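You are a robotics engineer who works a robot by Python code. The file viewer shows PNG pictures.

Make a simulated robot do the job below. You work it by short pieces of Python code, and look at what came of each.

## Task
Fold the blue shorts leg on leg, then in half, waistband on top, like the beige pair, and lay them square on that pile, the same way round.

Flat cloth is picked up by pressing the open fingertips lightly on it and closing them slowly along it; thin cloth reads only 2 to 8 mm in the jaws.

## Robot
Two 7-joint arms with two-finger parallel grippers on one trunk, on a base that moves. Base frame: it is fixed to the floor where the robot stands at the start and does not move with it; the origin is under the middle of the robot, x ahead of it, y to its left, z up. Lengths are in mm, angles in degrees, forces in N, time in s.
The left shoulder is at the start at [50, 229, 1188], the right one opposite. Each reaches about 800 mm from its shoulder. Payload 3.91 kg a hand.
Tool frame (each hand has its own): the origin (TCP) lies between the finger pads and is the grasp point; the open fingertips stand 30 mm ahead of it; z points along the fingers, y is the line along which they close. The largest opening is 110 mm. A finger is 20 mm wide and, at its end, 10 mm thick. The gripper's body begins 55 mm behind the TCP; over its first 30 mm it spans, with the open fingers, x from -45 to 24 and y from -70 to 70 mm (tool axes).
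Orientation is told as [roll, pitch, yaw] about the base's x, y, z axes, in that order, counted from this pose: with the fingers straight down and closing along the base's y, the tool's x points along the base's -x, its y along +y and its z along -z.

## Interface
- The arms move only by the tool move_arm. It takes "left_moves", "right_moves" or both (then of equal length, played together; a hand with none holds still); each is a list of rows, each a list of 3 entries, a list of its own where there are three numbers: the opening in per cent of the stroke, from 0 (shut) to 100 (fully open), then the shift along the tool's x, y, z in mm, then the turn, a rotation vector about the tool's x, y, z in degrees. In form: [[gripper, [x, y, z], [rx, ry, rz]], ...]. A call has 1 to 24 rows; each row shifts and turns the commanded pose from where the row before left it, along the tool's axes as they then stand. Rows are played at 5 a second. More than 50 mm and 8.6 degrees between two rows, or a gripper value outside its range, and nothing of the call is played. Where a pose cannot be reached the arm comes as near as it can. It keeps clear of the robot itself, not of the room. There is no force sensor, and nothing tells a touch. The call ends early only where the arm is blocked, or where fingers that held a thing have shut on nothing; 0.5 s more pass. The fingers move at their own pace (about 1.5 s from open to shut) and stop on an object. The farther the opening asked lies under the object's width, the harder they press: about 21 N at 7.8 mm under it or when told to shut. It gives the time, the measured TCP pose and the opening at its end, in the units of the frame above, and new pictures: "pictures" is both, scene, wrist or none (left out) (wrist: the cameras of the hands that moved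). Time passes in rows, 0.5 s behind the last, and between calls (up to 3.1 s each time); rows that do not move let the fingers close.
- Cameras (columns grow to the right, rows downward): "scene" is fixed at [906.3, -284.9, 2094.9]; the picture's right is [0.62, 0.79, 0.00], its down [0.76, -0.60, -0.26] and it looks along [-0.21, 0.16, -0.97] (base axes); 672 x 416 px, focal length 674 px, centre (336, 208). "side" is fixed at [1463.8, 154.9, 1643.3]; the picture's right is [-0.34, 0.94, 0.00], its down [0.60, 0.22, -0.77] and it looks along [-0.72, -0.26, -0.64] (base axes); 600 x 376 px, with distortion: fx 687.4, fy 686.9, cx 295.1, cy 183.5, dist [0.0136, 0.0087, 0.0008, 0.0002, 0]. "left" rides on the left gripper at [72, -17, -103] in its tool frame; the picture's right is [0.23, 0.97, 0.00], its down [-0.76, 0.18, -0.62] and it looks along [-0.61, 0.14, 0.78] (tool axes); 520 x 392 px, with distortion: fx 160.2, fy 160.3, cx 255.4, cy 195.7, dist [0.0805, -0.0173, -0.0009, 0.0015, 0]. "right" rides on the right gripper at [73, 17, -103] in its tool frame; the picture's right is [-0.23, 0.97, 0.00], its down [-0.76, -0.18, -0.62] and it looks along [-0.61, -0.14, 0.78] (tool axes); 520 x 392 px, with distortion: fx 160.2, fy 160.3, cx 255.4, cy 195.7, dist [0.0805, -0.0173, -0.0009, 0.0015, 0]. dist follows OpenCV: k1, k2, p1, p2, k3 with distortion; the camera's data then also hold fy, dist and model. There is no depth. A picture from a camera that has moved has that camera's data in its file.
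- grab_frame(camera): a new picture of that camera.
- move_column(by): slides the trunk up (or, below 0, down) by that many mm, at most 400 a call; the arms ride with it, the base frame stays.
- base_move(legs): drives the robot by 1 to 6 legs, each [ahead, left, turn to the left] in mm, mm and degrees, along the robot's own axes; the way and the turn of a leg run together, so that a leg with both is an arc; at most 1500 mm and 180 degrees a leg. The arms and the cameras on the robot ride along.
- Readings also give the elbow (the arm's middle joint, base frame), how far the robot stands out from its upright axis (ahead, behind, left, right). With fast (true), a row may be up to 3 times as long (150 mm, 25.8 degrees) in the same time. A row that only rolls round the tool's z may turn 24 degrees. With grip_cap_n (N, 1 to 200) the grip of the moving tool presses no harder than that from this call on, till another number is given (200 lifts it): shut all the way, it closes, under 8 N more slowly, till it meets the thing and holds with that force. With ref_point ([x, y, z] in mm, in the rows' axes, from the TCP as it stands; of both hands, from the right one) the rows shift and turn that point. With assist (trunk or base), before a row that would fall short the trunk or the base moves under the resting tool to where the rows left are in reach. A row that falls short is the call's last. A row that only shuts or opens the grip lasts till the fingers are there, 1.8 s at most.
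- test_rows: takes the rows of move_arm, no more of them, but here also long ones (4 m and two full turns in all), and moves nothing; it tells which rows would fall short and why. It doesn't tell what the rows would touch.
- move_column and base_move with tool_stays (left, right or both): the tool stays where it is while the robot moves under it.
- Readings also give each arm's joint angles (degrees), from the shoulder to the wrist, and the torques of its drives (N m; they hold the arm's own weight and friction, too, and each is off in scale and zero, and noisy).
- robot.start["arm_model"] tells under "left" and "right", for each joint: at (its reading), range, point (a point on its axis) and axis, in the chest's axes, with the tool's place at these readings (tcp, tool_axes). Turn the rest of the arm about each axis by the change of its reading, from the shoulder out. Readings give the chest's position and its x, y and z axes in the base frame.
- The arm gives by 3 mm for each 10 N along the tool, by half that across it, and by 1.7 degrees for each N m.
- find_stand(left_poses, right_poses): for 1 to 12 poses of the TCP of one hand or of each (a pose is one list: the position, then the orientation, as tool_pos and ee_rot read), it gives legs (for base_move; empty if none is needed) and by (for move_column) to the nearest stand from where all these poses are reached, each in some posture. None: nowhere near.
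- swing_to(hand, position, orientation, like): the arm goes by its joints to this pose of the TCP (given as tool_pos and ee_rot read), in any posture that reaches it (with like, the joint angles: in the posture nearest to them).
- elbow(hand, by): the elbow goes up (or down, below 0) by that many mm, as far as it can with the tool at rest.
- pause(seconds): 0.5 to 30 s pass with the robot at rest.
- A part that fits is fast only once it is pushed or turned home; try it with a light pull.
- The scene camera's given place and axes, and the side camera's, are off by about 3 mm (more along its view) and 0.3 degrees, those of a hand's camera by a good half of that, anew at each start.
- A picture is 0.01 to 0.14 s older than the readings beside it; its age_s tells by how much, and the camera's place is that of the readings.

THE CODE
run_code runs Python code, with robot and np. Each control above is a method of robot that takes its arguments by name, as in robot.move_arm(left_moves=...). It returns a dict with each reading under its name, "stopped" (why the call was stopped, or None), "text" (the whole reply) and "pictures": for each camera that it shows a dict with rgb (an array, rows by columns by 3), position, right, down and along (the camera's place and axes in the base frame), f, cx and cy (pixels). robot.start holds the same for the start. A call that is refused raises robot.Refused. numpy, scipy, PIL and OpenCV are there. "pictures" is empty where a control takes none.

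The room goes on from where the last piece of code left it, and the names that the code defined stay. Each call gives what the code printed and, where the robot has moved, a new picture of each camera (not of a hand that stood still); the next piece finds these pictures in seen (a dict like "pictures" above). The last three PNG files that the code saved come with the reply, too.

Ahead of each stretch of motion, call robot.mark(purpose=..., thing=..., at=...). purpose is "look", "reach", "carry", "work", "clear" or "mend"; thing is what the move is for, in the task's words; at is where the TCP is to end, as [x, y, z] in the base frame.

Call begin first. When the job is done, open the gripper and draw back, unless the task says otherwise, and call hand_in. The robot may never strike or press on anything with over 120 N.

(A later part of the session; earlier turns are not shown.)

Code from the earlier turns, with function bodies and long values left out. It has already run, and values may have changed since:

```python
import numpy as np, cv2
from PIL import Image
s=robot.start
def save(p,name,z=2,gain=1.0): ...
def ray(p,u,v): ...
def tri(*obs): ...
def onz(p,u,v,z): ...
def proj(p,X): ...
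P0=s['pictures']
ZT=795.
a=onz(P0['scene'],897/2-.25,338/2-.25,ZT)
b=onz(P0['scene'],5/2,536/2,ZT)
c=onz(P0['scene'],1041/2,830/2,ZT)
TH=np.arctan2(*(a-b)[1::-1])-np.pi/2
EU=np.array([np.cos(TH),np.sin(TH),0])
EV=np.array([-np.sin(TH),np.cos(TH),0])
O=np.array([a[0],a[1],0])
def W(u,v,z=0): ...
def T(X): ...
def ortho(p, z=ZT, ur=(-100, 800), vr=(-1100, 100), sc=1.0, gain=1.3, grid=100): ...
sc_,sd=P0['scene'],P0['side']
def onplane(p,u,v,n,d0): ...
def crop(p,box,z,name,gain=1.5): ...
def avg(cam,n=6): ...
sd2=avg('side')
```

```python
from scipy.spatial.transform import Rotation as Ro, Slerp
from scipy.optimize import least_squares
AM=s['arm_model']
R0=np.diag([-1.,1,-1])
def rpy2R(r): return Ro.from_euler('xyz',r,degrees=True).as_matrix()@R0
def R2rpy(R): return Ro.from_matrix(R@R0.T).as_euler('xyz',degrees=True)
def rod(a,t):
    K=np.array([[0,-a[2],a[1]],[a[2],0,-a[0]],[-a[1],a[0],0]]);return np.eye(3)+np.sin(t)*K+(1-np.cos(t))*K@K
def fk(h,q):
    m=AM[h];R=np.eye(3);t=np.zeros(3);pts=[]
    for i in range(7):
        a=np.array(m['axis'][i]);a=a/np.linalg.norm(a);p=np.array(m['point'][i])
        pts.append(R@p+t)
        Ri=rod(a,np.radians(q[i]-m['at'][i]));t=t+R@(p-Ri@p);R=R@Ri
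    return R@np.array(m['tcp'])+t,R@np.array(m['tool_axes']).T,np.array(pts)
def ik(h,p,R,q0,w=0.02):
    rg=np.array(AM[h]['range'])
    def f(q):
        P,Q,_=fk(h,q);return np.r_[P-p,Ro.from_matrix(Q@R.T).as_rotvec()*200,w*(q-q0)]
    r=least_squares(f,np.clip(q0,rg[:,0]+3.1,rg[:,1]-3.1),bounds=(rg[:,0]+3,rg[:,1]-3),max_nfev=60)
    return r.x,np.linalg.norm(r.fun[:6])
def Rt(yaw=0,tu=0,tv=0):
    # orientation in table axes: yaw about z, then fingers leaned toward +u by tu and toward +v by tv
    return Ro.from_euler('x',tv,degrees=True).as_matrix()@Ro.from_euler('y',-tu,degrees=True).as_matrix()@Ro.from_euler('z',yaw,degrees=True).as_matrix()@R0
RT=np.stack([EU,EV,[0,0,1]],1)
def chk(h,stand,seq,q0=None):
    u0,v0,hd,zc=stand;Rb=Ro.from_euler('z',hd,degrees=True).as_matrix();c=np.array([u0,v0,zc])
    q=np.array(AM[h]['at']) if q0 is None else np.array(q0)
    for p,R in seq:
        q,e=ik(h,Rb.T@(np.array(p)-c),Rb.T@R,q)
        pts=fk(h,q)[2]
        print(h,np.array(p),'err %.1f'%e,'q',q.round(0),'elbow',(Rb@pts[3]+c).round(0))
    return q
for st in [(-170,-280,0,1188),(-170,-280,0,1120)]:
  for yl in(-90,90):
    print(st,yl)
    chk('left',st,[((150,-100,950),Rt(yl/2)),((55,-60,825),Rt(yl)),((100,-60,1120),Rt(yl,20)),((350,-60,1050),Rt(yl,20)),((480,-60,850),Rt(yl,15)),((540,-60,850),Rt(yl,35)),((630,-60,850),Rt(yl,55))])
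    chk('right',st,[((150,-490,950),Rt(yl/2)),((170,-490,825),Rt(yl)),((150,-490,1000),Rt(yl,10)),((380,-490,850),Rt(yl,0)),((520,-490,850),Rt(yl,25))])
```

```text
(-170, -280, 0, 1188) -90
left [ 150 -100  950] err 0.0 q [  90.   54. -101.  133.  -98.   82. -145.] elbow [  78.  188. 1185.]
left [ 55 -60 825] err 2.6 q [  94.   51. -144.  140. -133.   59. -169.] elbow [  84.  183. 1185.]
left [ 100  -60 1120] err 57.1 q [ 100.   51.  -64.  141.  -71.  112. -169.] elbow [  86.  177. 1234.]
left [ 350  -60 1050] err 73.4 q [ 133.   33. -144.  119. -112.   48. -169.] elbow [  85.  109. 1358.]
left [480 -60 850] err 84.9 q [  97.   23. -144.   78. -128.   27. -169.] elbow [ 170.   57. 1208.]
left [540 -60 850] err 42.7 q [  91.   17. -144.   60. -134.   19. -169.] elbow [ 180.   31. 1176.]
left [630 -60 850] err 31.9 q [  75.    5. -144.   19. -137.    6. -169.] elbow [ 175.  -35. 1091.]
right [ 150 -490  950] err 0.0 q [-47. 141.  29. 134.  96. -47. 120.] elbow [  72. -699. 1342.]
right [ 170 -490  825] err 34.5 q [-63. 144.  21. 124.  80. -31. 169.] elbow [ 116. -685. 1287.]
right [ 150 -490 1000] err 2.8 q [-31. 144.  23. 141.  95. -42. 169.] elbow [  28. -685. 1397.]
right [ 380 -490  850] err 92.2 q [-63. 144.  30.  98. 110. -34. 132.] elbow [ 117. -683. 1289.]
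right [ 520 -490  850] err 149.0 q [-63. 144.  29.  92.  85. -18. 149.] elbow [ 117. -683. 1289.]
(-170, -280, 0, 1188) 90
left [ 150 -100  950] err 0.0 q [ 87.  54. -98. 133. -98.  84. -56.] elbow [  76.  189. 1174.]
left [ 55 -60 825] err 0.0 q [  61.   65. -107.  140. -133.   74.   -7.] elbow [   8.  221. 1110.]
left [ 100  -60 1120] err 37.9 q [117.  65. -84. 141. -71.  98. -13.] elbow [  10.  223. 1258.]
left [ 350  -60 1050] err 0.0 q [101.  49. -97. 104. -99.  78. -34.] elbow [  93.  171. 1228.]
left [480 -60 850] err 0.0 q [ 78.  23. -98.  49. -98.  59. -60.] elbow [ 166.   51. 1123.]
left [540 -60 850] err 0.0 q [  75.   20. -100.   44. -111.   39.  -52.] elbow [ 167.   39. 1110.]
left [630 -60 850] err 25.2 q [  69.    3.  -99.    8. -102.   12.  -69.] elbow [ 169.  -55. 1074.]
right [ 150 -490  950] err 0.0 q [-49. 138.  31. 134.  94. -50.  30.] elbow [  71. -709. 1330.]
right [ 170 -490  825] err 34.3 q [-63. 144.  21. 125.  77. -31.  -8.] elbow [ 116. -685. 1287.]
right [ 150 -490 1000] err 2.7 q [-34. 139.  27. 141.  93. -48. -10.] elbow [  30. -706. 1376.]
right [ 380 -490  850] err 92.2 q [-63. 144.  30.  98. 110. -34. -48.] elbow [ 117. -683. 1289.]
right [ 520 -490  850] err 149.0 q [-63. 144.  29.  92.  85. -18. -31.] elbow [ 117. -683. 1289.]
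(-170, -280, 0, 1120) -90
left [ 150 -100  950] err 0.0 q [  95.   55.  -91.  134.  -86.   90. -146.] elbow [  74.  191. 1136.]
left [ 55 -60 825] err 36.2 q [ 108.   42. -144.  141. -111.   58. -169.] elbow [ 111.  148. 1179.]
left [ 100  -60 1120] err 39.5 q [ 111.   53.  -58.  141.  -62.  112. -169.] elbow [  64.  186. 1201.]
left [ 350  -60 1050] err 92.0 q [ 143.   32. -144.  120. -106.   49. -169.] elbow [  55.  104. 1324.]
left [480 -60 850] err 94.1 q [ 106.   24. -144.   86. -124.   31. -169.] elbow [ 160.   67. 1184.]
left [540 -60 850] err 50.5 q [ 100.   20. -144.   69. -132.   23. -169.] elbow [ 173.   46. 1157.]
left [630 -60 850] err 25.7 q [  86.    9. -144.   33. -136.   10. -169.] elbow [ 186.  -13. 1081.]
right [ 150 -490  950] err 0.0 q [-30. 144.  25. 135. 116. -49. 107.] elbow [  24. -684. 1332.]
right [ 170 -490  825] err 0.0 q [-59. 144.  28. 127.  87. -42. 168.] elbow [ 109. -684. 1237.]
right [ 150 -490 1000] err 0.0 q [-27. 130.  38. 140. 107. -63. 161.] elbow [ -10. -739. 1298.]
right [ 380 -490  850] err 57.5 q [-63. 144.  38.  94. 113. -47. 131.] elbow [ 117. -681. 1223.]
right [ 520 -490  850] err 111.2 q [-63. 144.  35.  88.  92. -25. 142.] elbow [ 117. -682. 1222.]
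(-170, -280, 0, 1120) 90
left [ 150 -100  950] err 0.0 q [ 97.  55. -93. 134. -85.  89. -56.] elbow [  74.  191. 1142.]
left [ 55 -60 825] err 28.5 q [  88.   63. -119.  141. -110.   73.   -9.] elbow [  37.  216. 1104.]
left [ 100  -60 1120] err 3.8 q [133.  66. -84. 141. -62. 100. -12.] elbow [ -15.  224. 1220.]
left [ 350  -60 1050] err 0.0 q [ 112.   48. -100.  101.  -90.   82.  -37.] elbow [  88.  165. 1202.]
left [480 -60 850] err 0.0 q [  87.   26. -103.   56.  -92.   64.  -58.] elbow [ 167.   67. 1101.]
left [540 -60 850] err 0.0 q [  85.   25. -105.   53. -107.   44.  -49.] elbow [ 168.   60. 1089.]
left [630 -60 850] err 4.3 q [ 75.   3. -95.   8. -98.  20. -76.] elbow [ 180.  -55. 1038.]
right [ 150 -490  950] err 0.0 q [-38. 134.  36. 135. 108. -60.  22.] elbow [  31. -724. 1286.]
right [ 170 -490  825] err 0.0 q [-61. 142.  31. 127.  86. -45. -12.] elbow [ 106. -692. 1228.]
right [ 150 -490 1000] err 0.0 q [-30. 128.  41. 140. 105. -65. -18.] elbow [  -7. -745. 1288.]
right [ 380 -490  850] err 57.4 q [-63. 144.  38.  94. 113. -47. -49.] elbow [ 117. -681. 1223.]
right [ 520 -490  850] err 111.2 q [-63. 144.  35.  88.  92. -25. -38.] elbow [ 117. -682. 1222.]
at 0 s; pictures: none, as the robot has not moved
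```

```python
qR=[85,50,98,125,98,-80,50]
for st in [(-160,-260,0,1188),(-160,-260,0,1100)]:
    print(st)
    chk('left',st,[((120,-80,950),Rt(60)),((60,-62,825),Rt(90)),((160,-60,1010),Rt(90,0)),((345,-60,1085),Rt(90,10)),((520,-60,1010),Rt(90,30)),((580,-60,850),Rt(90,35))])
    chk('right',st,[((175,-490,950),Rt(-90)),((175,-490,825),Rt(-90)),((345,-490,975),Rt(-90,10)),((490,-490,850),Rt(-90,15))],qR)
st=(-160,-260,0,1188)
for z in (950,1000):
  q1=chk('right',st,[((175,-490,z),Rt(-90))],qR)
  q0=np.array(AM['right']['at'])
  for t in np.linspace(0,1,9):
    P,Q,pts=fk('right',q0+(q1-q0)*t);c=np.array([st[0],st[1],st[3]]);print(round(t,2),P+c,Q[:,2].round(1),pts[3]+c,pts[5]+c)
```

```text
(-160, -260, 0, 1188)
left [120 -80 950] err 1.2 q [  85.   56.  -98.  141. -100.   85.  -35.] elbow [  78.  216. 1170.]
left [ 60 -62 825] err 0.0 q [  61.   59. -108.  140. -133.   76.   -1.] elbow [  40.  226. 1099.]
left [ 160  -60 1010] err 0.0 q [ 87.  59. -84. 135. -89.  93. -14.] elbow [  66.  225. 1181.]
left [ 345  -60 1085] err 0.0 q [ 96.  44. -82.  98. -93.  95. -36.] elbow [ 126.  169. 1214.]
left [ 520  -60 1010] err 0.0 q [  88.   29.  -88.   65. -111.   66.  -50.] elbow [ 171.  101. 1177.]
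left [580 -60 850] err 0.1 q [  72.    5.  -86.   16. -108.   39.  -73.] elbow [ 186.  -22. 1093.]
right [ 175 -490  950] err 142.7 q [167.  48. 144. 141. 161.  -3.  58.] elbow [ -49. -726. 1379.]
right [ 175 -490  825] err 160.2 q [154.  73. 144. 137. 161.  17.  36.] elbow [ -60. -788. 1254.]
right [ 345 -490  975] err 94.3 q [123. -20. 144. 111. 102.  52. 169.] elbow [ 146. -394. 1336.]
right [ 490 -490  850] err 87.6 q [ 96. -20. 144.  76. 125.  30. 169.] elbow [ 185. -394. 1204.]
(-160, -260, 0, 1100)
left [120 -80 950] err 2.2 q [102.  56. -93. 141. -79.  90. -36.] elbow [  74.  216. 1139.]
left [ 60 -62 825] err 36.7 q [  95.   54. -121.  141. -103.   72.   -3.] elbow [  85.  210. 1107.]
left [ 160  -60 1010] err 0.0 q [ 119.   58. -100.  131.  -69.   91.  -18.] elbow [  52.  220. 1186.]
left [ 345  -60 1085] err 0.0 q [119.  40. -99.  91. -76.  93. -40.] elbow [ 109.  155. 1217.]
left [ 520  -60 1010] err 0.0 q [ 105.   27. -105.   63.  -93.   65.  -52.] elbow [ 166.   93. 1171.]
left [580 -60 850] err 0.0 q [  86.   15. -107.   38.  -96.   45.  -59.] elbow [ 193.   32. 1073.]
right [ 175 -490  950] err 168.4 q [167.  37. 144. 141. 161.  -7.  63.] elbow [ -40. -686. 1330.]
right [ 175 -490  825] err 136.4 q [167.  77. 144. 141.  35. -26. 167.] elbow [ -81. -794. 1154.]
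right [ 345 -490  975] err 111.6 q [137. -20. 144. 116.  95.  53. 169.] elbow [ 105. -394. 1303.]
right [ 490 -490  850] err 102.3 q [108. -20. 144.  84. 118.  37. 169.] elbow [ 176. -394. 1175.]
right [ 175 -490  950] err 142.7 q [167.  48. 144. 141. 161.  -3.  58.] elbow [ -49. -726. 1379.]
0.0 [ 204.  -572.9 1013.4] [ 0.  0. -1.] [  -7.9 -747.8 1326.3] [ 203.6 -573.  1203.4]
0.12 [ 242.7 -496.7 1237. ] [ 0.6  0.4 -0.7] [ -81.3 -770.2 1317. ] [ 131.7 -565.9 1374.7]
0.25 [ 114.3 -455.9 1449. ] [ 0.8  0.6 -0.1] [-127.  -786.8 1275. ] [ -30.  -577.9 1468.3]
0.38 [-129.5 -452.8 1523.8] [0.4 0.8 0.4] [-132.9 -796.8 1223.2] [-209.5 -603.6 1440.3]
0.5 [-357.1 -479.6 1412.7] [-0.2  0.8  0.5] [-101.9 -799.6 1187.6] [-322.2 -634.4 1308.3]
0.62 [-441.4 -521.1 1178.6] [-0.6  0.7  0.2] [ -52.2 -794.3 1188.3] [-317.9 -661.  1143.1]
0.75 [-339.6 -560.   955.2] [-0.7  0.6 -0.4] [ -11.1 -780.3 1231. ] [-207.7 -674.7 1029.6]
0.88 [-114.8 -581.3  863. ] [-0.3  0.5 -0.8] [  -5.1 -757.6 1303.5] [ -55.9 -669.7 1020.6]
1.0 [ 109.9 -576.1  940.9] [ 0.3  0.4 -0.9] [ -49.3 -726.4 1379. ] [  58.4 -643.8 1110.7]
right [ 175 -490 1000] err 152.9 q [167.  42. 144. 141. 161.  -5.  61.] elbow [ -44. -706. 1400.]
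0.0 [ 204.  -572.9 1013.4] [ 0.  0. -1.] [  -7.9 -747.8 1326.3] [ 203.6 -573.  1203.4]
0.12 [ 242.3 -498.2 1236.3] [ 0.6  0.4 -0.7] [ -81.6 -771.7 1313.7] [ 131.6 -568.4 1373.8]
0.25 [ 114.5 -460.7 1448.2] [ 0.8  0.6 -0.1] [-124.7 -788.8 1268.3] [ -29.3 -583.6 1466.3]
0.38 [-128.1 -462.2 1523.3] [0.4 0.8 0.5] [-125.3 -798.1 1215.3] [-206.6 -612.4 1437.3]
0.5 [-353.8 -493.8 1413.2] [-0.2  0.8  0.6] [ -88.3 -798.9 1182.2] [-315.6 -645.7 1305.7]
0.62 [-436.4 -538.9 1181.8] [-0.7  0.7  0.2] [ -34.3 -790.3 1189.3] [-307.4 -673.1 1143.7]
0.75 [-334.8 -579.1  962.3] [-0.7  0.6 -0.4] [   7.  -772.  1240.5] [-195.7 -685.6 1035.9]
0.88 [-113.5 -599.1  872.9] [-0.4  0.4 -0.8] [   8.1 -743.9 1320.7] [ -46.5 -677.3 1032.7]
1.0 [ 106.  -590.2  949.2] [ 0.2  0.3 -0.9] [ -44.5 -706.5 1400. ] [  61.7 -646.6 1125.1]
at 0 s; pictures: none, as the robot has not moved
```

```python
rng=np.random.default_rng(0)
def allik(h,st,p,R,n=30):
    u0,v0,hd,zc=st;Rb=Ro.from_euler('z',hd,degrees=True).as_matrix();c=np.array([u0,v0,zc]);rg=np.array(AM[h]['range']);out=[]
    for i in range(n):
        q,e=ik(h,Rb.T@(np.array(p)-c),Rb.T@R,rng.uniform(rg[:,0],rg[:,1]),w=0.002)
        if e<1: out.append((q,Rb@fk(h,q)[2][3]+c))
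    out.sort(key=lambda a:a[0][0])
    for q,el in out: print(q.round(0),el.round(0))
allik('right',st,(175,-490,950),Rt(-90));print();allik('right',st,(480,-490,850),Rt(-90,20))
```

```text
[-51. 132.  33. 131. -86.  55. -21.] [  67. -713. 1310.]
[-51. 132.  33. 131. -86.  55. -21.] [  67. -713. 1311.]
[-50. 133.  32. 131. -85.  54. -21.] [  68. -710. 1314.]
[-50. 133.  32. 131.  95. -54. 159.] [  68. -709. 1315.]
[-47. 136.  28. 131. -83.  50. -22.] [  71. -696. 1332.]
[-43. 143.  21. 131. 101. -42. 156.] [  76. -668. 1361.]
[  36.   52.  -39.  131.   69. -112.  151.] [  21. -725. 1034.]
[  36.   52.  -39.  131. -111.  112.  -29.] [  21. -725. 1034.]
[  36.   52.  -39.  131. -111.  112.  -29.] [  21. -725. 1034.]
[  52.   60.  -58.  131. -105.  100.  -25.] [  31. -749. 1093.]
[  57.   61.  -63.  131. -104.   98.  -25.] [  33. -752. 1105.]
[  72.   64.  -80.  131. -100.   90.  -23.] [  39. -758. 1142.]
[ 118.   56. -133.  131.   89.  -66.  159.] [  59. -739. 1263.]
[ 127.   50. -144.  131.  -87.   58.  -21.] [  65. -720. 1300.]

[  46.  -11.   21.   60.  161.   82. -102.] [ 122. -435.  989.]
[  46.  -11.   21.   60.  161.   82. -102.] [ 122. -435.  989.]
[ 46. -12.  23.  60. -21. -81.  77.] [ 123. -430.  991.]
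[ 47.  13. -25.  60.  22. -81. 104.] [ 123. -552.  993.]
[  49.  -17.   34.   60.  150.   79. -109.] [ 127. -407. 1005.]
[ 51.  20. -41.  60.  36. -77. 112.] [ 130. -585. 1016.]
[ 53.  22. -45.  60.  39. -75. 113.] [ 132. -592. 1023.]
[  55.   24.  -51.   60. -137.   74.  -65.] [ 135. -599. 1032.]
[ 60.  27. -62.  60.  51. -69. 119.] [ 141. -612. 1053.]
[  68.   29.  -80.   60. -117.   63.  -56.] [ 152. -623. 1087.]
[ 71.  29. -86.  60.  67. -60. 125.] [ 155. -624. 1100.]
[ 73.  29. -89.  60.  69. -59. 126.] [ 157. -624. 1105.]
[  76.   29.  -96.   60. -107.   56.  -53.] [ 161. -624. 1118.]
[  80.   29. -103.   60.   78.  -53.  128.] [ 166. -621. 1133.]
[  84.   28. -112.   60.   84.  -49.  129.] [ 171. -617. 1150.]
[  85.   27. -114.   60.   86.  -48.  129.] [ 172. -615. 1154.]
[  85.   27. -115.   60.  -94.   48.  -51.] [ 172. -614. 1155.]
[  85.   27. -116.   60.   87.  -47.  129.] [ 173. -614. 1157.]
[  95.  -20.  139.   60. -108.  -36.   53.] [ 186. -395. 1199.]
[  97.  -18.  144.   60. -114.  -34.   54.] [ 188. -403. 1206.]
at 0 s; pictures: none, as the robot has not moved
```

```python
print('leg foot L cam',T(onz(P0['left'],770/3,410/3,0)),T(onz(P0['left'],784/3,412/3,0)))
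print('leg foot R cam',T(onz(P0['right'],992/3,60+208/3,0)),T(onz(P0['right'],1003/3,60+202/3,0)))
print('right leg',T(onz(P0['right'],618/3,60+118/3,0)),T(onz(P0['right'],620/3,60+140/3,0)))
print('wall base',T(onz(sc_,231/2,480/2,0)),T(onz(sc_,176/2,100/2,0)))
for px in [(862,690),(886,668),(878,722)]:
    print(px,T(onplane(sd,px[0]/2,px[1]/2,EU,O@EU+25)),T(onplane(sd,px[0]/2,px[1]/2,EV,O@EV-25)))
st=(-160,-280,0,1188);c=np.array([st[0],st[1],st[3]])
q1=chk('right',st,[((175,-490,950),Rt(90))],[72,64,-80,131,80,-90,-23]);q0=np.array(AM['right']['at'])
for t in np.linspace(0,1,9):
    P,Q,pts=fk('right',q0+(q1-q0)*t);print(round(t,2),P+c,Q[:,2].round(1),pts[3]+c)
crop(sd2,(380,290,500,376),8,'a.png',1.2)
```

```text
leg foot L cam [ 20.4 -42.7   0. ] [  3.8 -13.9   0. ]
leg foot R cam [ 42.7 -36.6   0. ] [ 27.  -20.1   0. ]
right leg [  42.4 -841.1    0. ] [  79.5 -837.     0. ]
wall base [-236.5 -898.6    0. ] [-921.7 -895.4    0. ]
(862, 690) [ 25.  -30.  686.9] [ 34.7 -25.  700.9]
(886, 668) [ 25.  -13.  732.3] [  0.7 -25.  699. ]
(878, 722) [ 25.   -9.6 662.3] [ -6.6 -25.  615.7]
right [ 175 -490  950] err 0.0 q [ 72.  60. -81. 131.  79. -91. -19.] elbow [  56. -766. 1138.]
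0.0 [ 204.  -592.9 1013.4] [ 0.  0. -1.] [  -7.9 -767.8 1326.3]
0.12 [ 186.6 -635.9 1011.6] [ 0.  0. -1.] [ -52.1 -790.4 1306.3]
0.25 [ 168.8 -654.3  998.4] [ 0.  0. -1.] [ -83.1 -806.7 1272.6]
0.38 [ 157.1 -649.5  978.9] [-0.   0.1 -1. ] [ -96.9 -816.4 1231.2]
0.5 [ 153.6 -626.2  960.1] [-0.   0.2 -1. ] [ -91.9 -819.2 1189.2]
0.62 [ 156.4 -591.   947. ] [-0.   0.2 -1. ] [ -69.4 -815.1 1153.8]
0.75 [ 162.1 -551.8  941.7] [-0.1  0.2 -1. ] [ -33.3 -804.6 1130.9]
0.88 [ 168.3 -516.1  943.3] [-0.   0.1 -1. ] [  10.9 -788.1 1124.9]
1.0 [ 175. -490.  950.] [ 0.  0. -1.] [  56.5 -766.4 1137.6]
at 0 s; pictures: a.png
```

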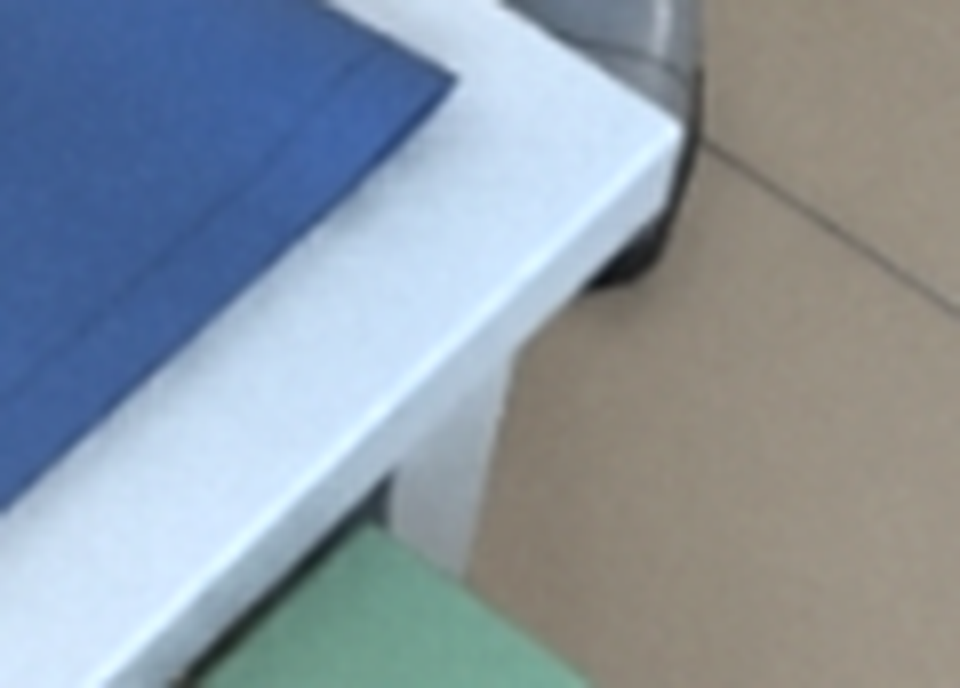

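```python
def show(r):
    global last
    last=r
    print('t',r['time_s'],'stopped',r['stopped'])
    for h in('left','right'):
        R=RT.T@rpy2R(r[h+'_ee_rot'])
        print(h,'T',T(r[h+'_tool_pos']),'rpyT',R2rpy(R),'w',r[h+'_width'],'q',np.round(r[h+'_joint angles']),'elb',T(r[h+'_elbow']).round(0),'tq',r[h+'_joint torques'])
    b=r['robot x, y, heading'];print('base',T([b[0],b[1],0])[:2],'hd',round(b[2]-np.degrees(TH),1),'chest',T(r['chest position']),r['stands out'])
robot.mark(purpose='reach',thing='blue shorts',at=W(60,-62,950).tolist())
r=robot.base_move(legs=[[266,43,0],[60,0,-25],[125,0,0]]);show(r);print(r['text'][-400:])
```

```text
t 4.4 stopped None
left T [ 247.8 -247.2 1045.2] rpyT [0.2 0.4 0.2] w 109.9 q [  97.   22.  -90.  102.  -82.   92. -100.] elb [ 178.   44. 1226.] tq [14.07, -0.93, 6.22, -0.49, -0.01, 0.02, -0.21]
right T [ 201.6 -592.1 1013.5] rpyT [ 0.  -0.1  0.6] w 109.9 q [-30. 122.  21. 123. 107. -65.  43.] elb [ -10. -768. 1327.] tq [6.85, 5.8, 4.57, -2.28, 0.05, -0.02, -0.04]
base [-163.7 -279.3] hd 0.5 chest [-163.6 -280.8 1188.4] [460.0, 300.0, 380.0, 560.0]
, 122.1, 20.8, 123.3, 107.2, -64.6, 43.3]
right_joint torques: [6.85, 5.8, 4.57, -2.28, 0.05, -0.02, -0.04]
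right_elbow: [371.0, -529.0, 1327.0]
trunk travel left (down, up): [-408.0, 95.0]
robot x, y, heading: [438.5, -21.1, -24.6]
stands out: [460.0, 300.0, 380.0, 560.0]
chest position: [438.0, -22.6, 1188.4]
chest axes: [[0.9077, -0.4196, -0.0007], [0.4196, 0.9077, 0.0], [0.0006, -0.0003, 1.0]]
at 4 s; pictures: scene, right, left, side
```

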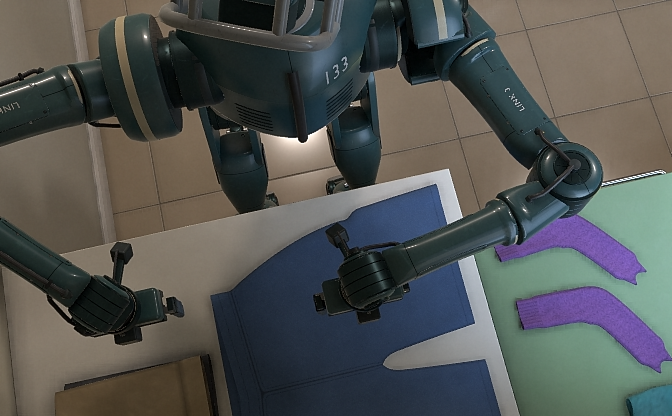

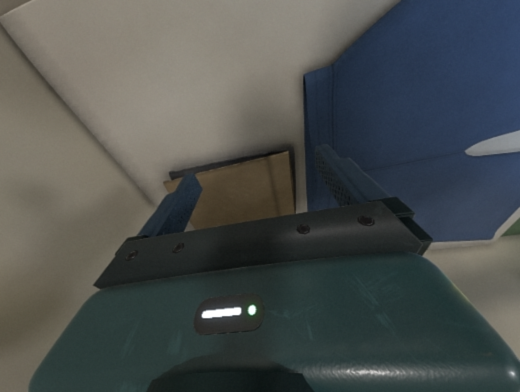

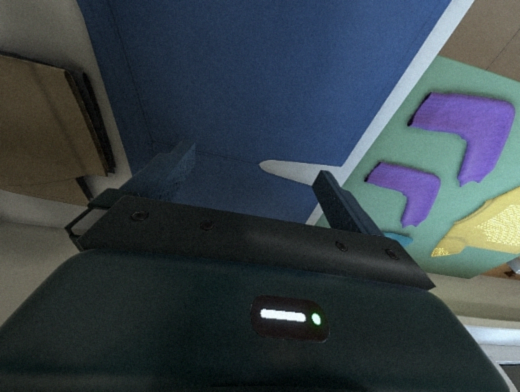

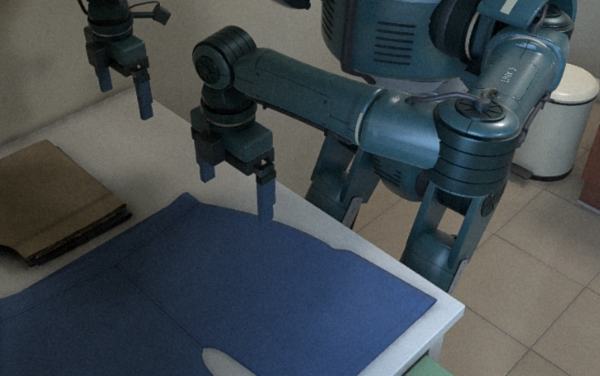

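```python
P1={c:avg(c,4) for c in('left','right')}
Image.fromarray(ortho(P1['left'],gain=1.8)).save('a.png')
Image.fromarray(ortho(P1['right'],gain=1.8)).save('b.png')
Image.fromarray(ortho(P1['left'],z=826,gain=2.2)).save('c.png')
```

```text
at 4 s; pictures: a.png, b.png, c.png
```

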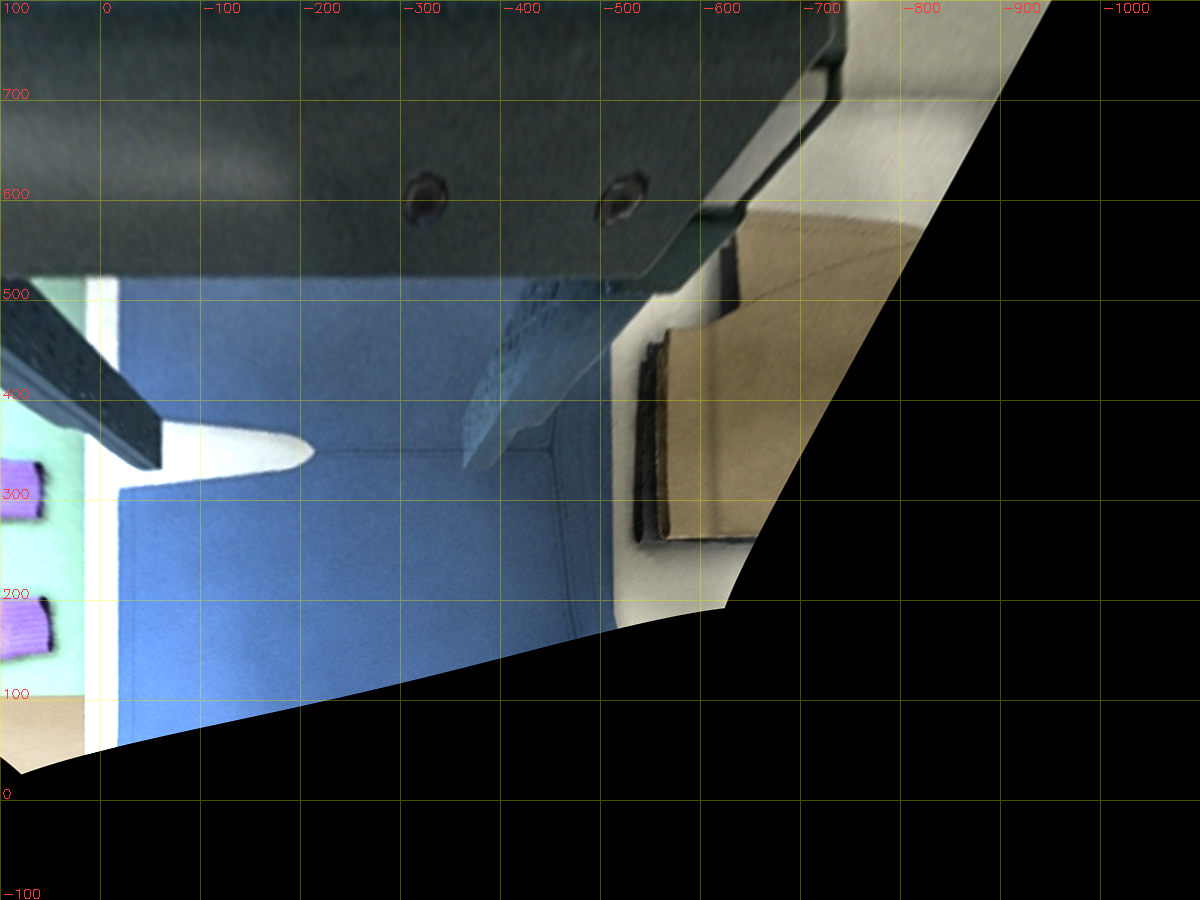

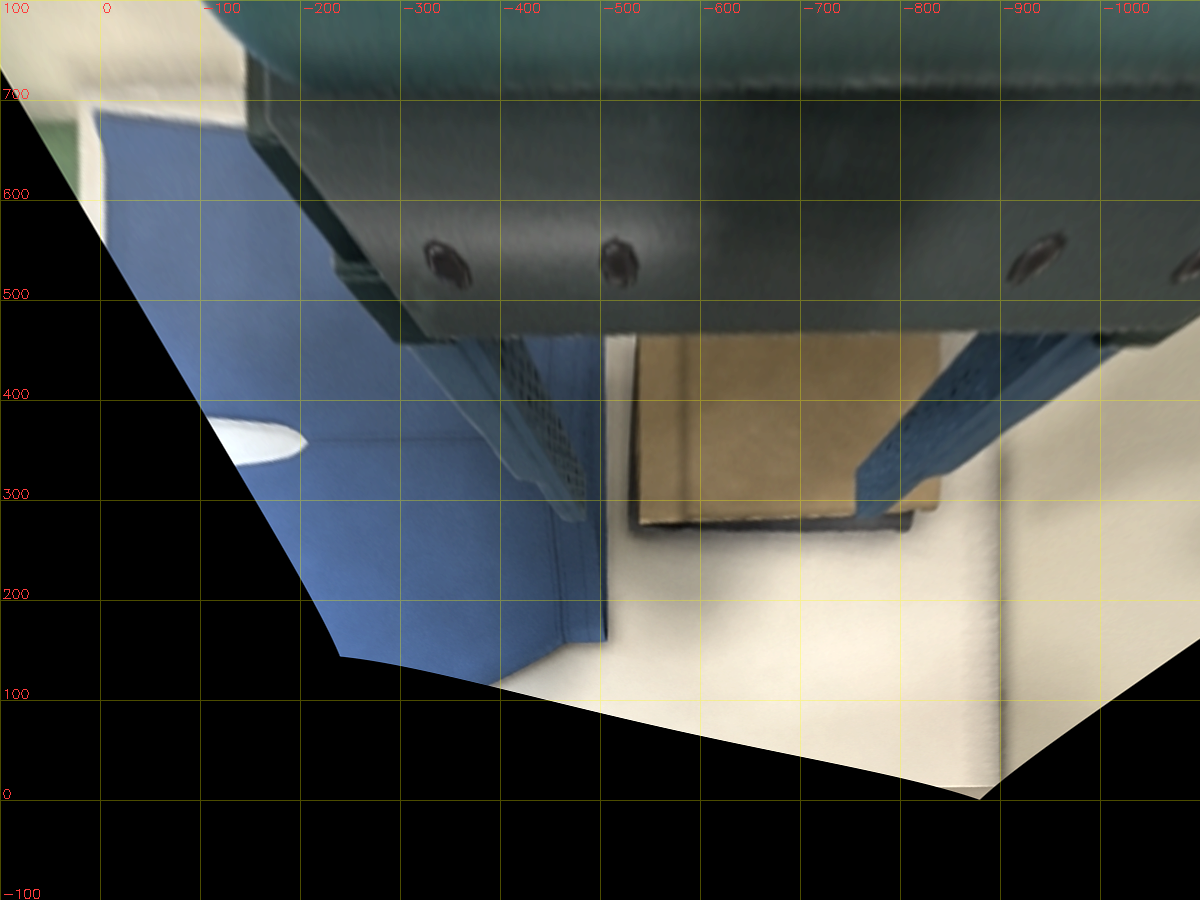

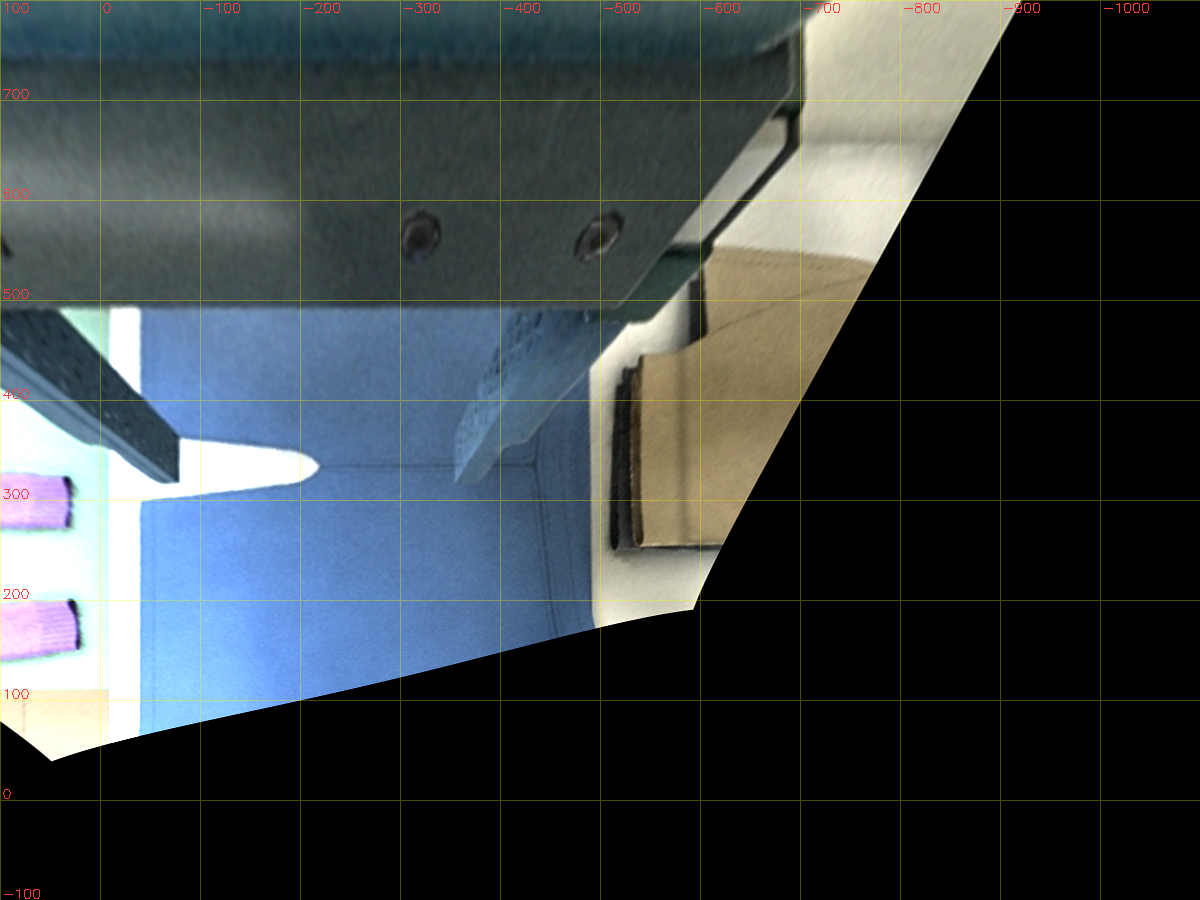

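```python
def cur(h,r=None):
    r=r or last
    return T(r[h+'_tool_pos']),RT.T@rpy2R(r[h+'_ee_rot'])
def mkrows(start,poses):
    p,R=start;rows=[]
    for g,p2,R2 in poses:
        p2=np.array(p2,float)
        rows.append([float(g),(R.T@(p2-p)).round(2).tolist(),np.degrees(Ro.from_matrix(R.T@R2).as_rotvec()).round(3).tolist()]);p,R=p2,R2
    return rows
from scipy.interpolate import PchipInterpolator
def path(start,g0,keys,smooth=True):
    # keys: (n rows, grip, pos, R)
    ts=np.r_[0,np.cumsum([k[0] for k in keys])]
    Ps=np.array([start[0]]+[np.array(k[2],float) for k in keys]);Gs=[g0]+[k[1] for k in keys]
    sl=Slerp(ts,Ro.from_matrix([start[1]]+[k[3] for k in keys]))
    f=PchipInterpolator(ts,Ps) if smooth and len(keys)>1 else (lambda t:np.array([np.interp(t,ts,Ps[:,i]) for i in range(3)]))
    return [(float(np.interp(t,ts,Gs)),f(t),sl(t).as_matrix()) for t in range(1,ts[-1]+1)]
def ptest(**k):
    r=robot.test_rows(**k);print(r['text'][:900])
L=cur('left')
ps=path(L,100,[(7,50,(135,-90,925),Rt(55)),(5,40,(66,-52,850),Rt(90)),(2,40,(62,-50,825),Rt(90))])
ptest(left_moves=mkrows(L,ps))
print(robot.find_stand(left_poses=[list(W(62,-50,z))+list(R2rpy(RT@Rt(90))) for z in(825,870)]+[list(W(580,-50,850))+list(R2rpy(RT@Rt(90,35)))])['text'])
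```

```text
every row is in reach
legs: [[-75.0, -75.0, 0.0], [0.0, 0.0, -60.0]]
by: -100.0
at 4 s; pictures: scene, side
```

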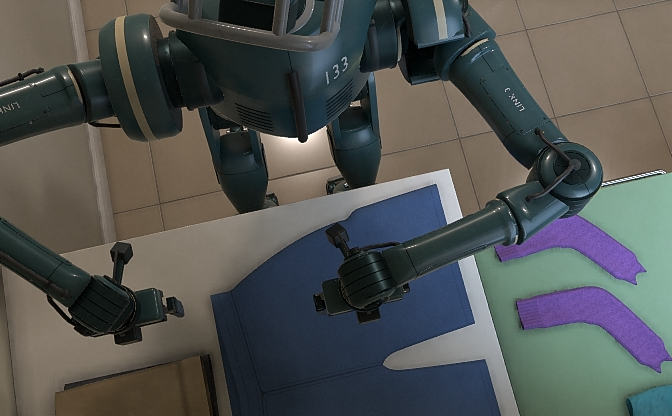

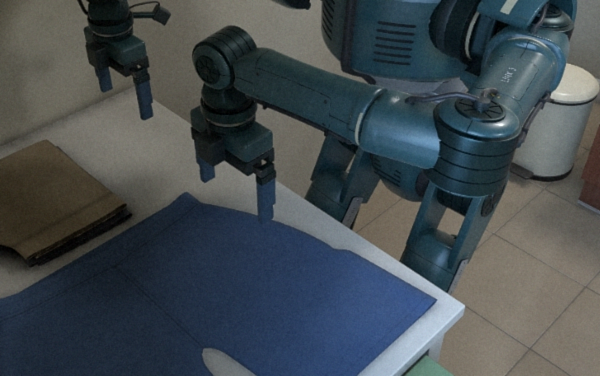

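```python
robot.mark(purpose='reach',thing='near waistband corner of the blue shorts',at=W(182,-482,910).tolist())
r=robot.swing_to(hand='right',position=W(182,-482,910).tolist(),orientation=R2rpy(RT@Rt(90)).tolist(),like=[66,60,-78,131,77,-91,-19]);show(r)
if not r['stopped']:
    robot.mark(purpose='reach',thing='near hem corner of the blue shorts',at=W(68,-52,852).tolist())
    L=cur('left');Rr=cur('right')
    pl=path(L,100,[(7,50,(135,-90,925),Rt(55)),(5,42,(68,-52,852),Rt(90))])
    pr=path(Rr,100,[(12,42,(182,-482,858),Rt(90))])
    r=robot.move_arm(left_moves=mkrows(L,pl),right_moves=mkrows(Rr,pr));show(r)
```

```text
t 8.1 stopped None
left T [ 247.8 -247.2 1045.5] rpyT [0.2 0.3 0.2] w 109.9 q [  97.   22.  -90.  102.  -82.   92. -100.] elb [ 178.   44. 1226.] tq [14.18, -0.67, 6.46, -0.25, -0.03, 0.05, -0.15]
right T [ 182.9 -482.3  910. ] rpyT [ 0.1 -0.1 90. ] w 109.9 q [ 64.  56. -79. 127.  72. -90. -21.] elb [  59. -756. 1108.] tq [7.61, 1.65, 4.92, 1.43, -0.18, -0.03, -0.06]
base [-163.2 -279.2] hd 0.5 chest [-163.7 -280.8 1187.8] [460.0, 300.0, 380.0, 540.0]
t 11.0 stopped None
left T [ 67.8 -51.3 852.6] rpyT [ 0.1  0.1 90.2] w 47.8 q [  69.   68. -109.  143. -126.   74.   -9.] elb [   7.  229. 1134.] tq [6.9, 0.64, 3.64, 3.82, -0.03, 0.02, -0.15]
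right T [ 181.3 -482.   858.8] rpyT [-0.1  0.  90. ] w 46.4 q [ 58.  55. -82. 123.  64. -84. -22.] elb [  54. -751. 1088.] tq [7.76, 2.2, 4.76, 2.38, -0.09, -0.06, 0.04]
base [-163.2 -279.2] hd 0.5 chest [-163.6 -280.8 1188.3] [400.0, 300.0, 570.0, 530.0]
at 11 s; pictures: scene, right, left, side
```

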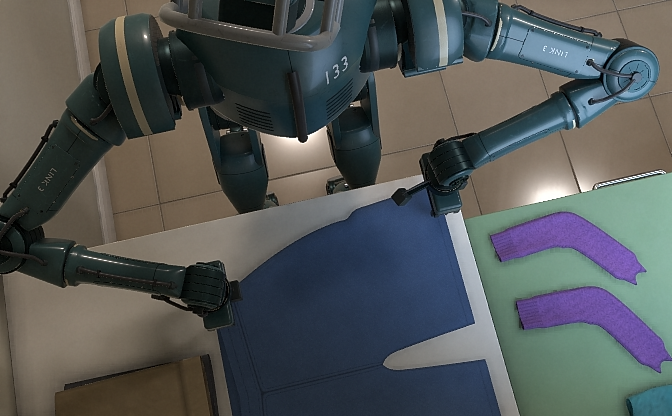

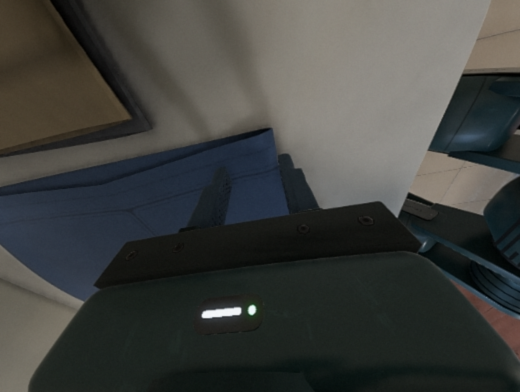

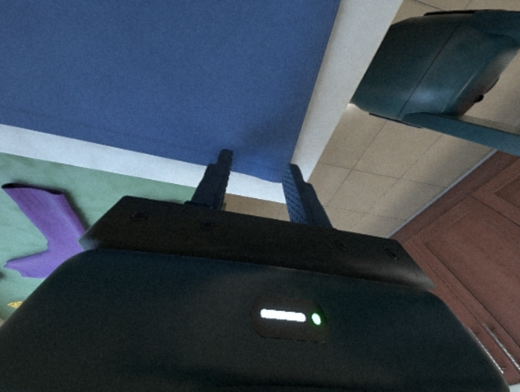

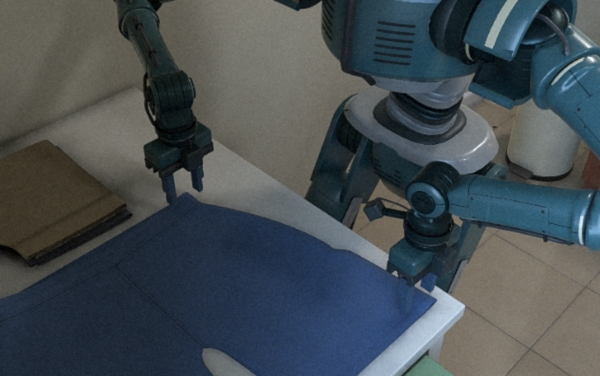

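```python
P2={c:avg(c,4) for c in('left','right','side')}
Image.fromarray(ortho(P2['left'],z=800,ur=(-30,400),vr=(-250,40),sc=2.5,gain=1.6,grid=20)).save('a.png')
Image.fromarray(ortho(P2['right'],z=800,ur=(-30,600),vr=(-680,-380),sc=2,gain=2.2,grid=50)).save('b.png')
p=dict(P2['side']);im=p['rgb'].copy();z=5
big=cv2.resize(np.clip(im*2.0,0,255).astype(np.uint8),None,fx=z,fy=z,interpolation=cv2.INTER_CUBIC)
for h in('left','right'):
    c,R=cur(h);w=last[h+'_width']
    for sy in(-1,1):
        for dx in(-10,10):
            X=W(*(c+R@np.array([dx,sy*w/2,30])));u,v=proj(p,X)[0];cv2.circle(big,(int((u+.5)*z),int((v+.5)*z)),3,(255,0,0),-1)
Image.fromarray(np.hstack([big[140*z:250*z,130*z:240*z],big[230*z:340*z,360*z:470*z]])).save('c.png')
```

```text
at 11 s; pictures: a.png, b.png, c.png
```

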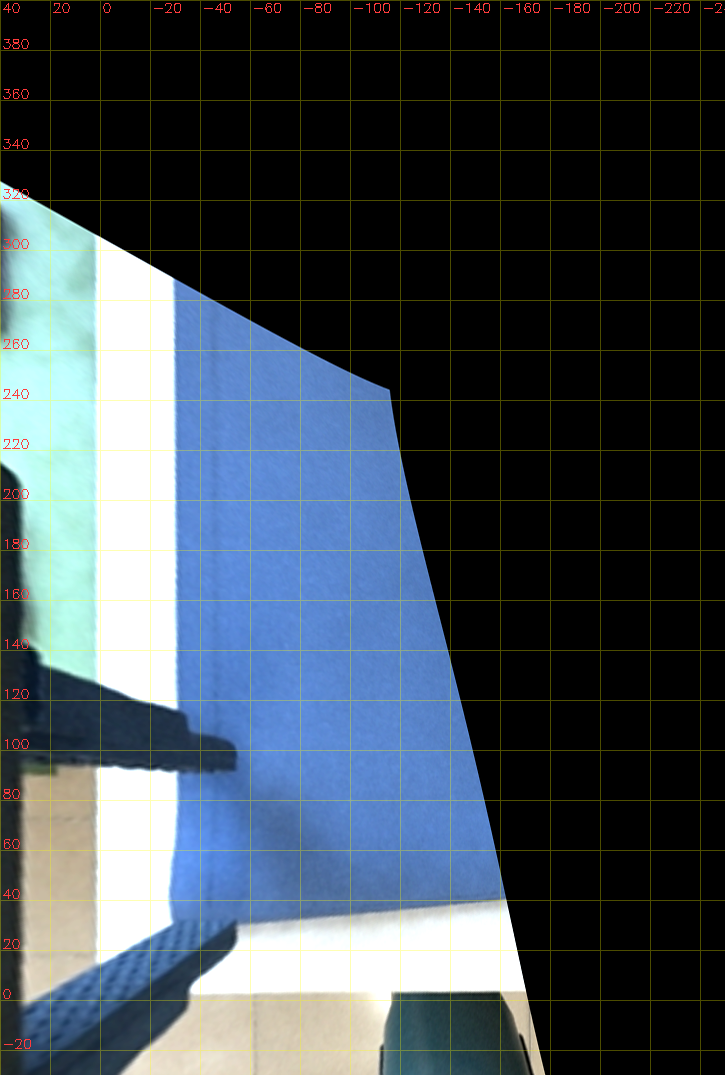

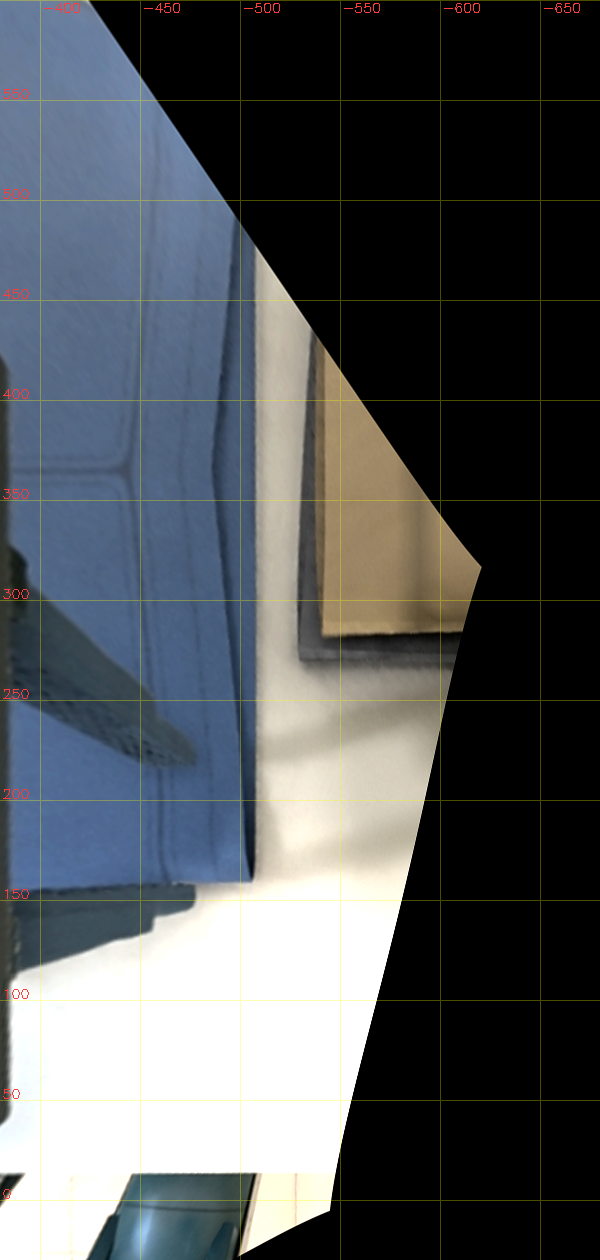

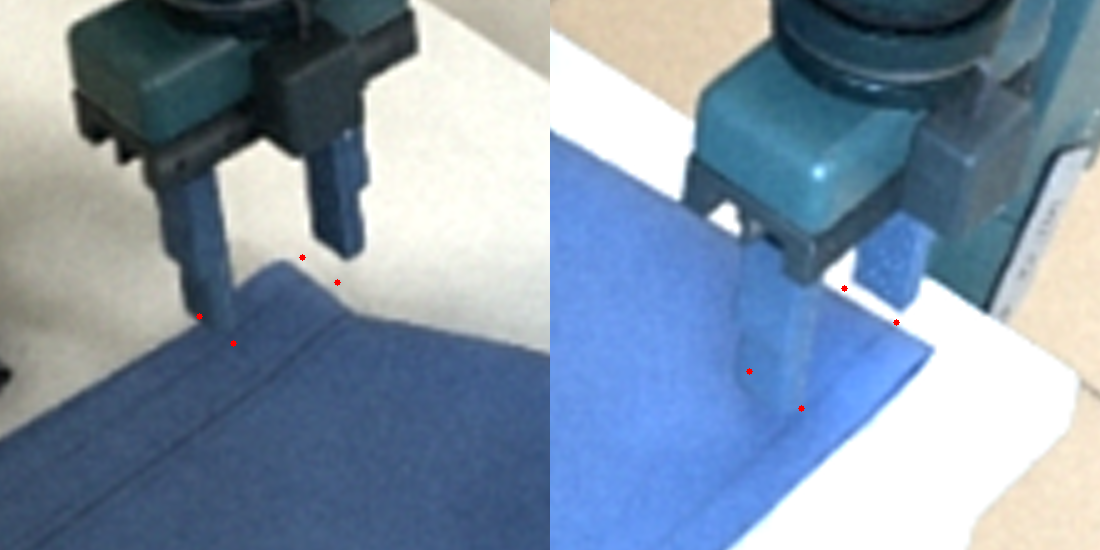

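```python
CMD={'left':cur('left'),'right':cur('right')};G={'left':42,'right':42}
def go(left=None,right=None,test=False,smooth=True,quiet=False,**kw):
    a={};ends={}
    for h,k in(('left',left),('right',right)):
        if k is None: continue
        ps=path(CMD[h],G[h],k,smooth) if len(k[0])==4 else k
        a[h+'_moves']=mkrows(CMD[h],ps);ends[h]=ps[-1]
    if test: return ptest(**a)
    r=robot.move_arm(**a,**kw)
    for h,e in ends.items(): G[h]=e[0];CMD[h]=(np.array(e[1],float),e[2])
    global last
    last=r
    if not quiet: show(r)
    for h in ends:
        d=cur(h)[0]-CMD[h][0];print(h,'off cmd',d)
    if r['stopped'] or 'short' in r['text']: print(r['text'][:500])
    return r
robot.mark(purpose='reach',thing='near corners of the blue shorts',at=W(65,-50,830).tolist())
r=go(left=[(2,42,(65,-50,838),Rt(90)),(3,42,(65,-50,830),Rt(90))],right=[(2,42,(193,-485,842),Rt(90)),(3,42,(193,-485,830),Rt(90))])
```

```text
t 12.4 stopped None
left T [ 65.  -50.7 833.7] rpyT [-0.4 -0.2 90. ] w 45.6 q [  68.   66. -112.  140. -130.   72.   -8.] elb [  12.  226. 1129.] tq [5.08, 1.09, 1.91, 2.65, 0.2, -0.26, -0.19]
right T [ 193.  -485.1  833.9] rpyT [-0.3  0.  90. ] w 46.4 q [ 56.  54. -83. 118.  62. -81. -24.] elb [  55. -747. 1079.] tq [5.6, 1.35, 2.4, 0.95, -0.17, 0.35, -0.04]
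base [-163.3 -279.3] hd 0.5 chest [-164.8 -281.  1188.7] [410.0, 300.0, 570.0, 530.0]
left off cmd [-0.  -0.7  3.7]
right off cmd [ 0.  -0.1  3.9]
at 12 s; pictures: scene, right, left, side
```

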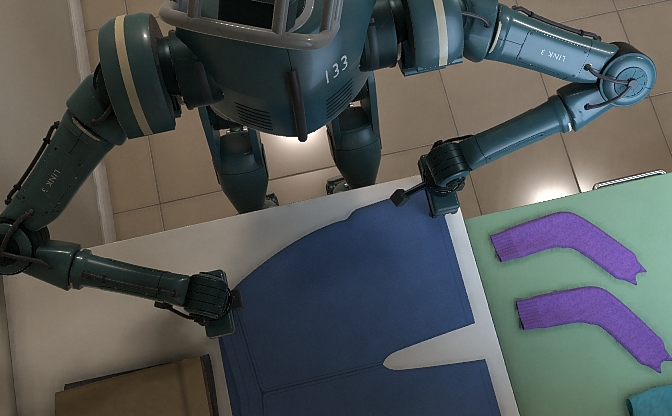

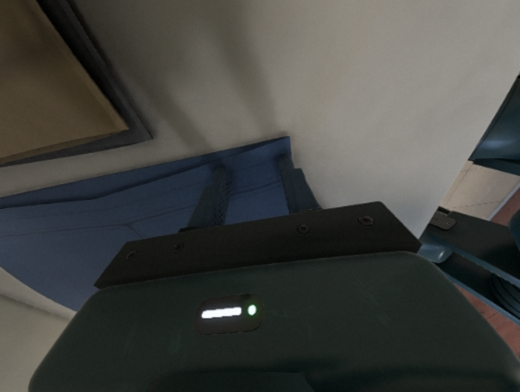

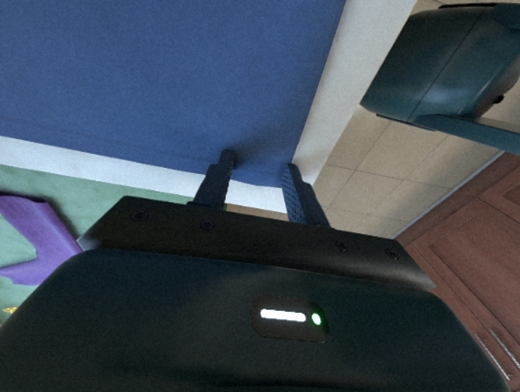

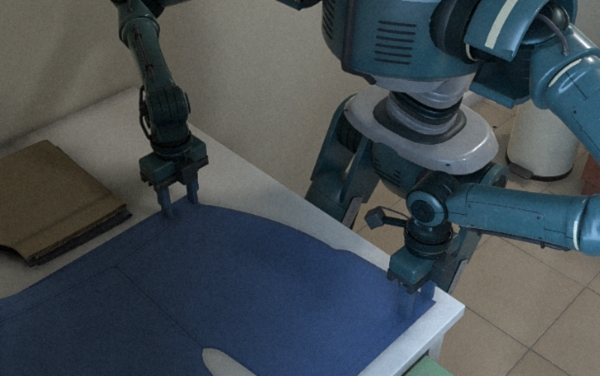

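```python
robot.mark(purpose='reach',thing='near corners of the blue shorts',at=W(83,-50,831).tolist())
r=go(left=[(10,0,(83,-50,831),Rt(90)),(2,0,(83,-50,831),Rt(90))],right=[(10,0,(211,-485,831),Rt(90)),(2,0,(211,-485,831),Rt(90))],pictures='both')
def trio(r=None,cams=('left','right'),gain=2.0):
    r=r or last
    ims=[cv2.resize(np.clip(r['pictures'][c]['rgb'][60:260,130:390]*gain,0,255).astype(np.uint8),None,fx=3,fy=3,interpolation=cv2.INTER_CUBIC) for c in cams]
    Image.fromarray(np.hstack(ims)).save('a.png')
trio()
```

```text
t 19.7 stopped None
left T [ 81.8 -51.3 834. ] rpyT [-0.2  0.  89.9] w 7.6 q [  69.   65. -111.  138. -127.   72.  -10.] elb [  18.  223. 1130.] tq [6.18, 1.45, 2.82, 1.05, -0.54, 0.01, -0.08]
right T [ 209.7 -484.   834.5] rpyT [ 0.1 -0.2 90.3] w 9.2 q [ 57.  52. -83. 114.  64. -81. -27.] elb [  64. -740. 1078.] tq [6.9, 2.71, 3.44, 0.01, -1.0, 0.1, -0.03]
base [-163.3 -279.3] hd 0.5 chest [-165.  -281.  1188.4] [430.0, 300.0, 560.0, 520.0]
left off cmd [-1.2 -1.3  3. ]
right off cmd [-1.3  1.   3.5]
at 20 s; pictures: scene, right, left, side, a.png
```

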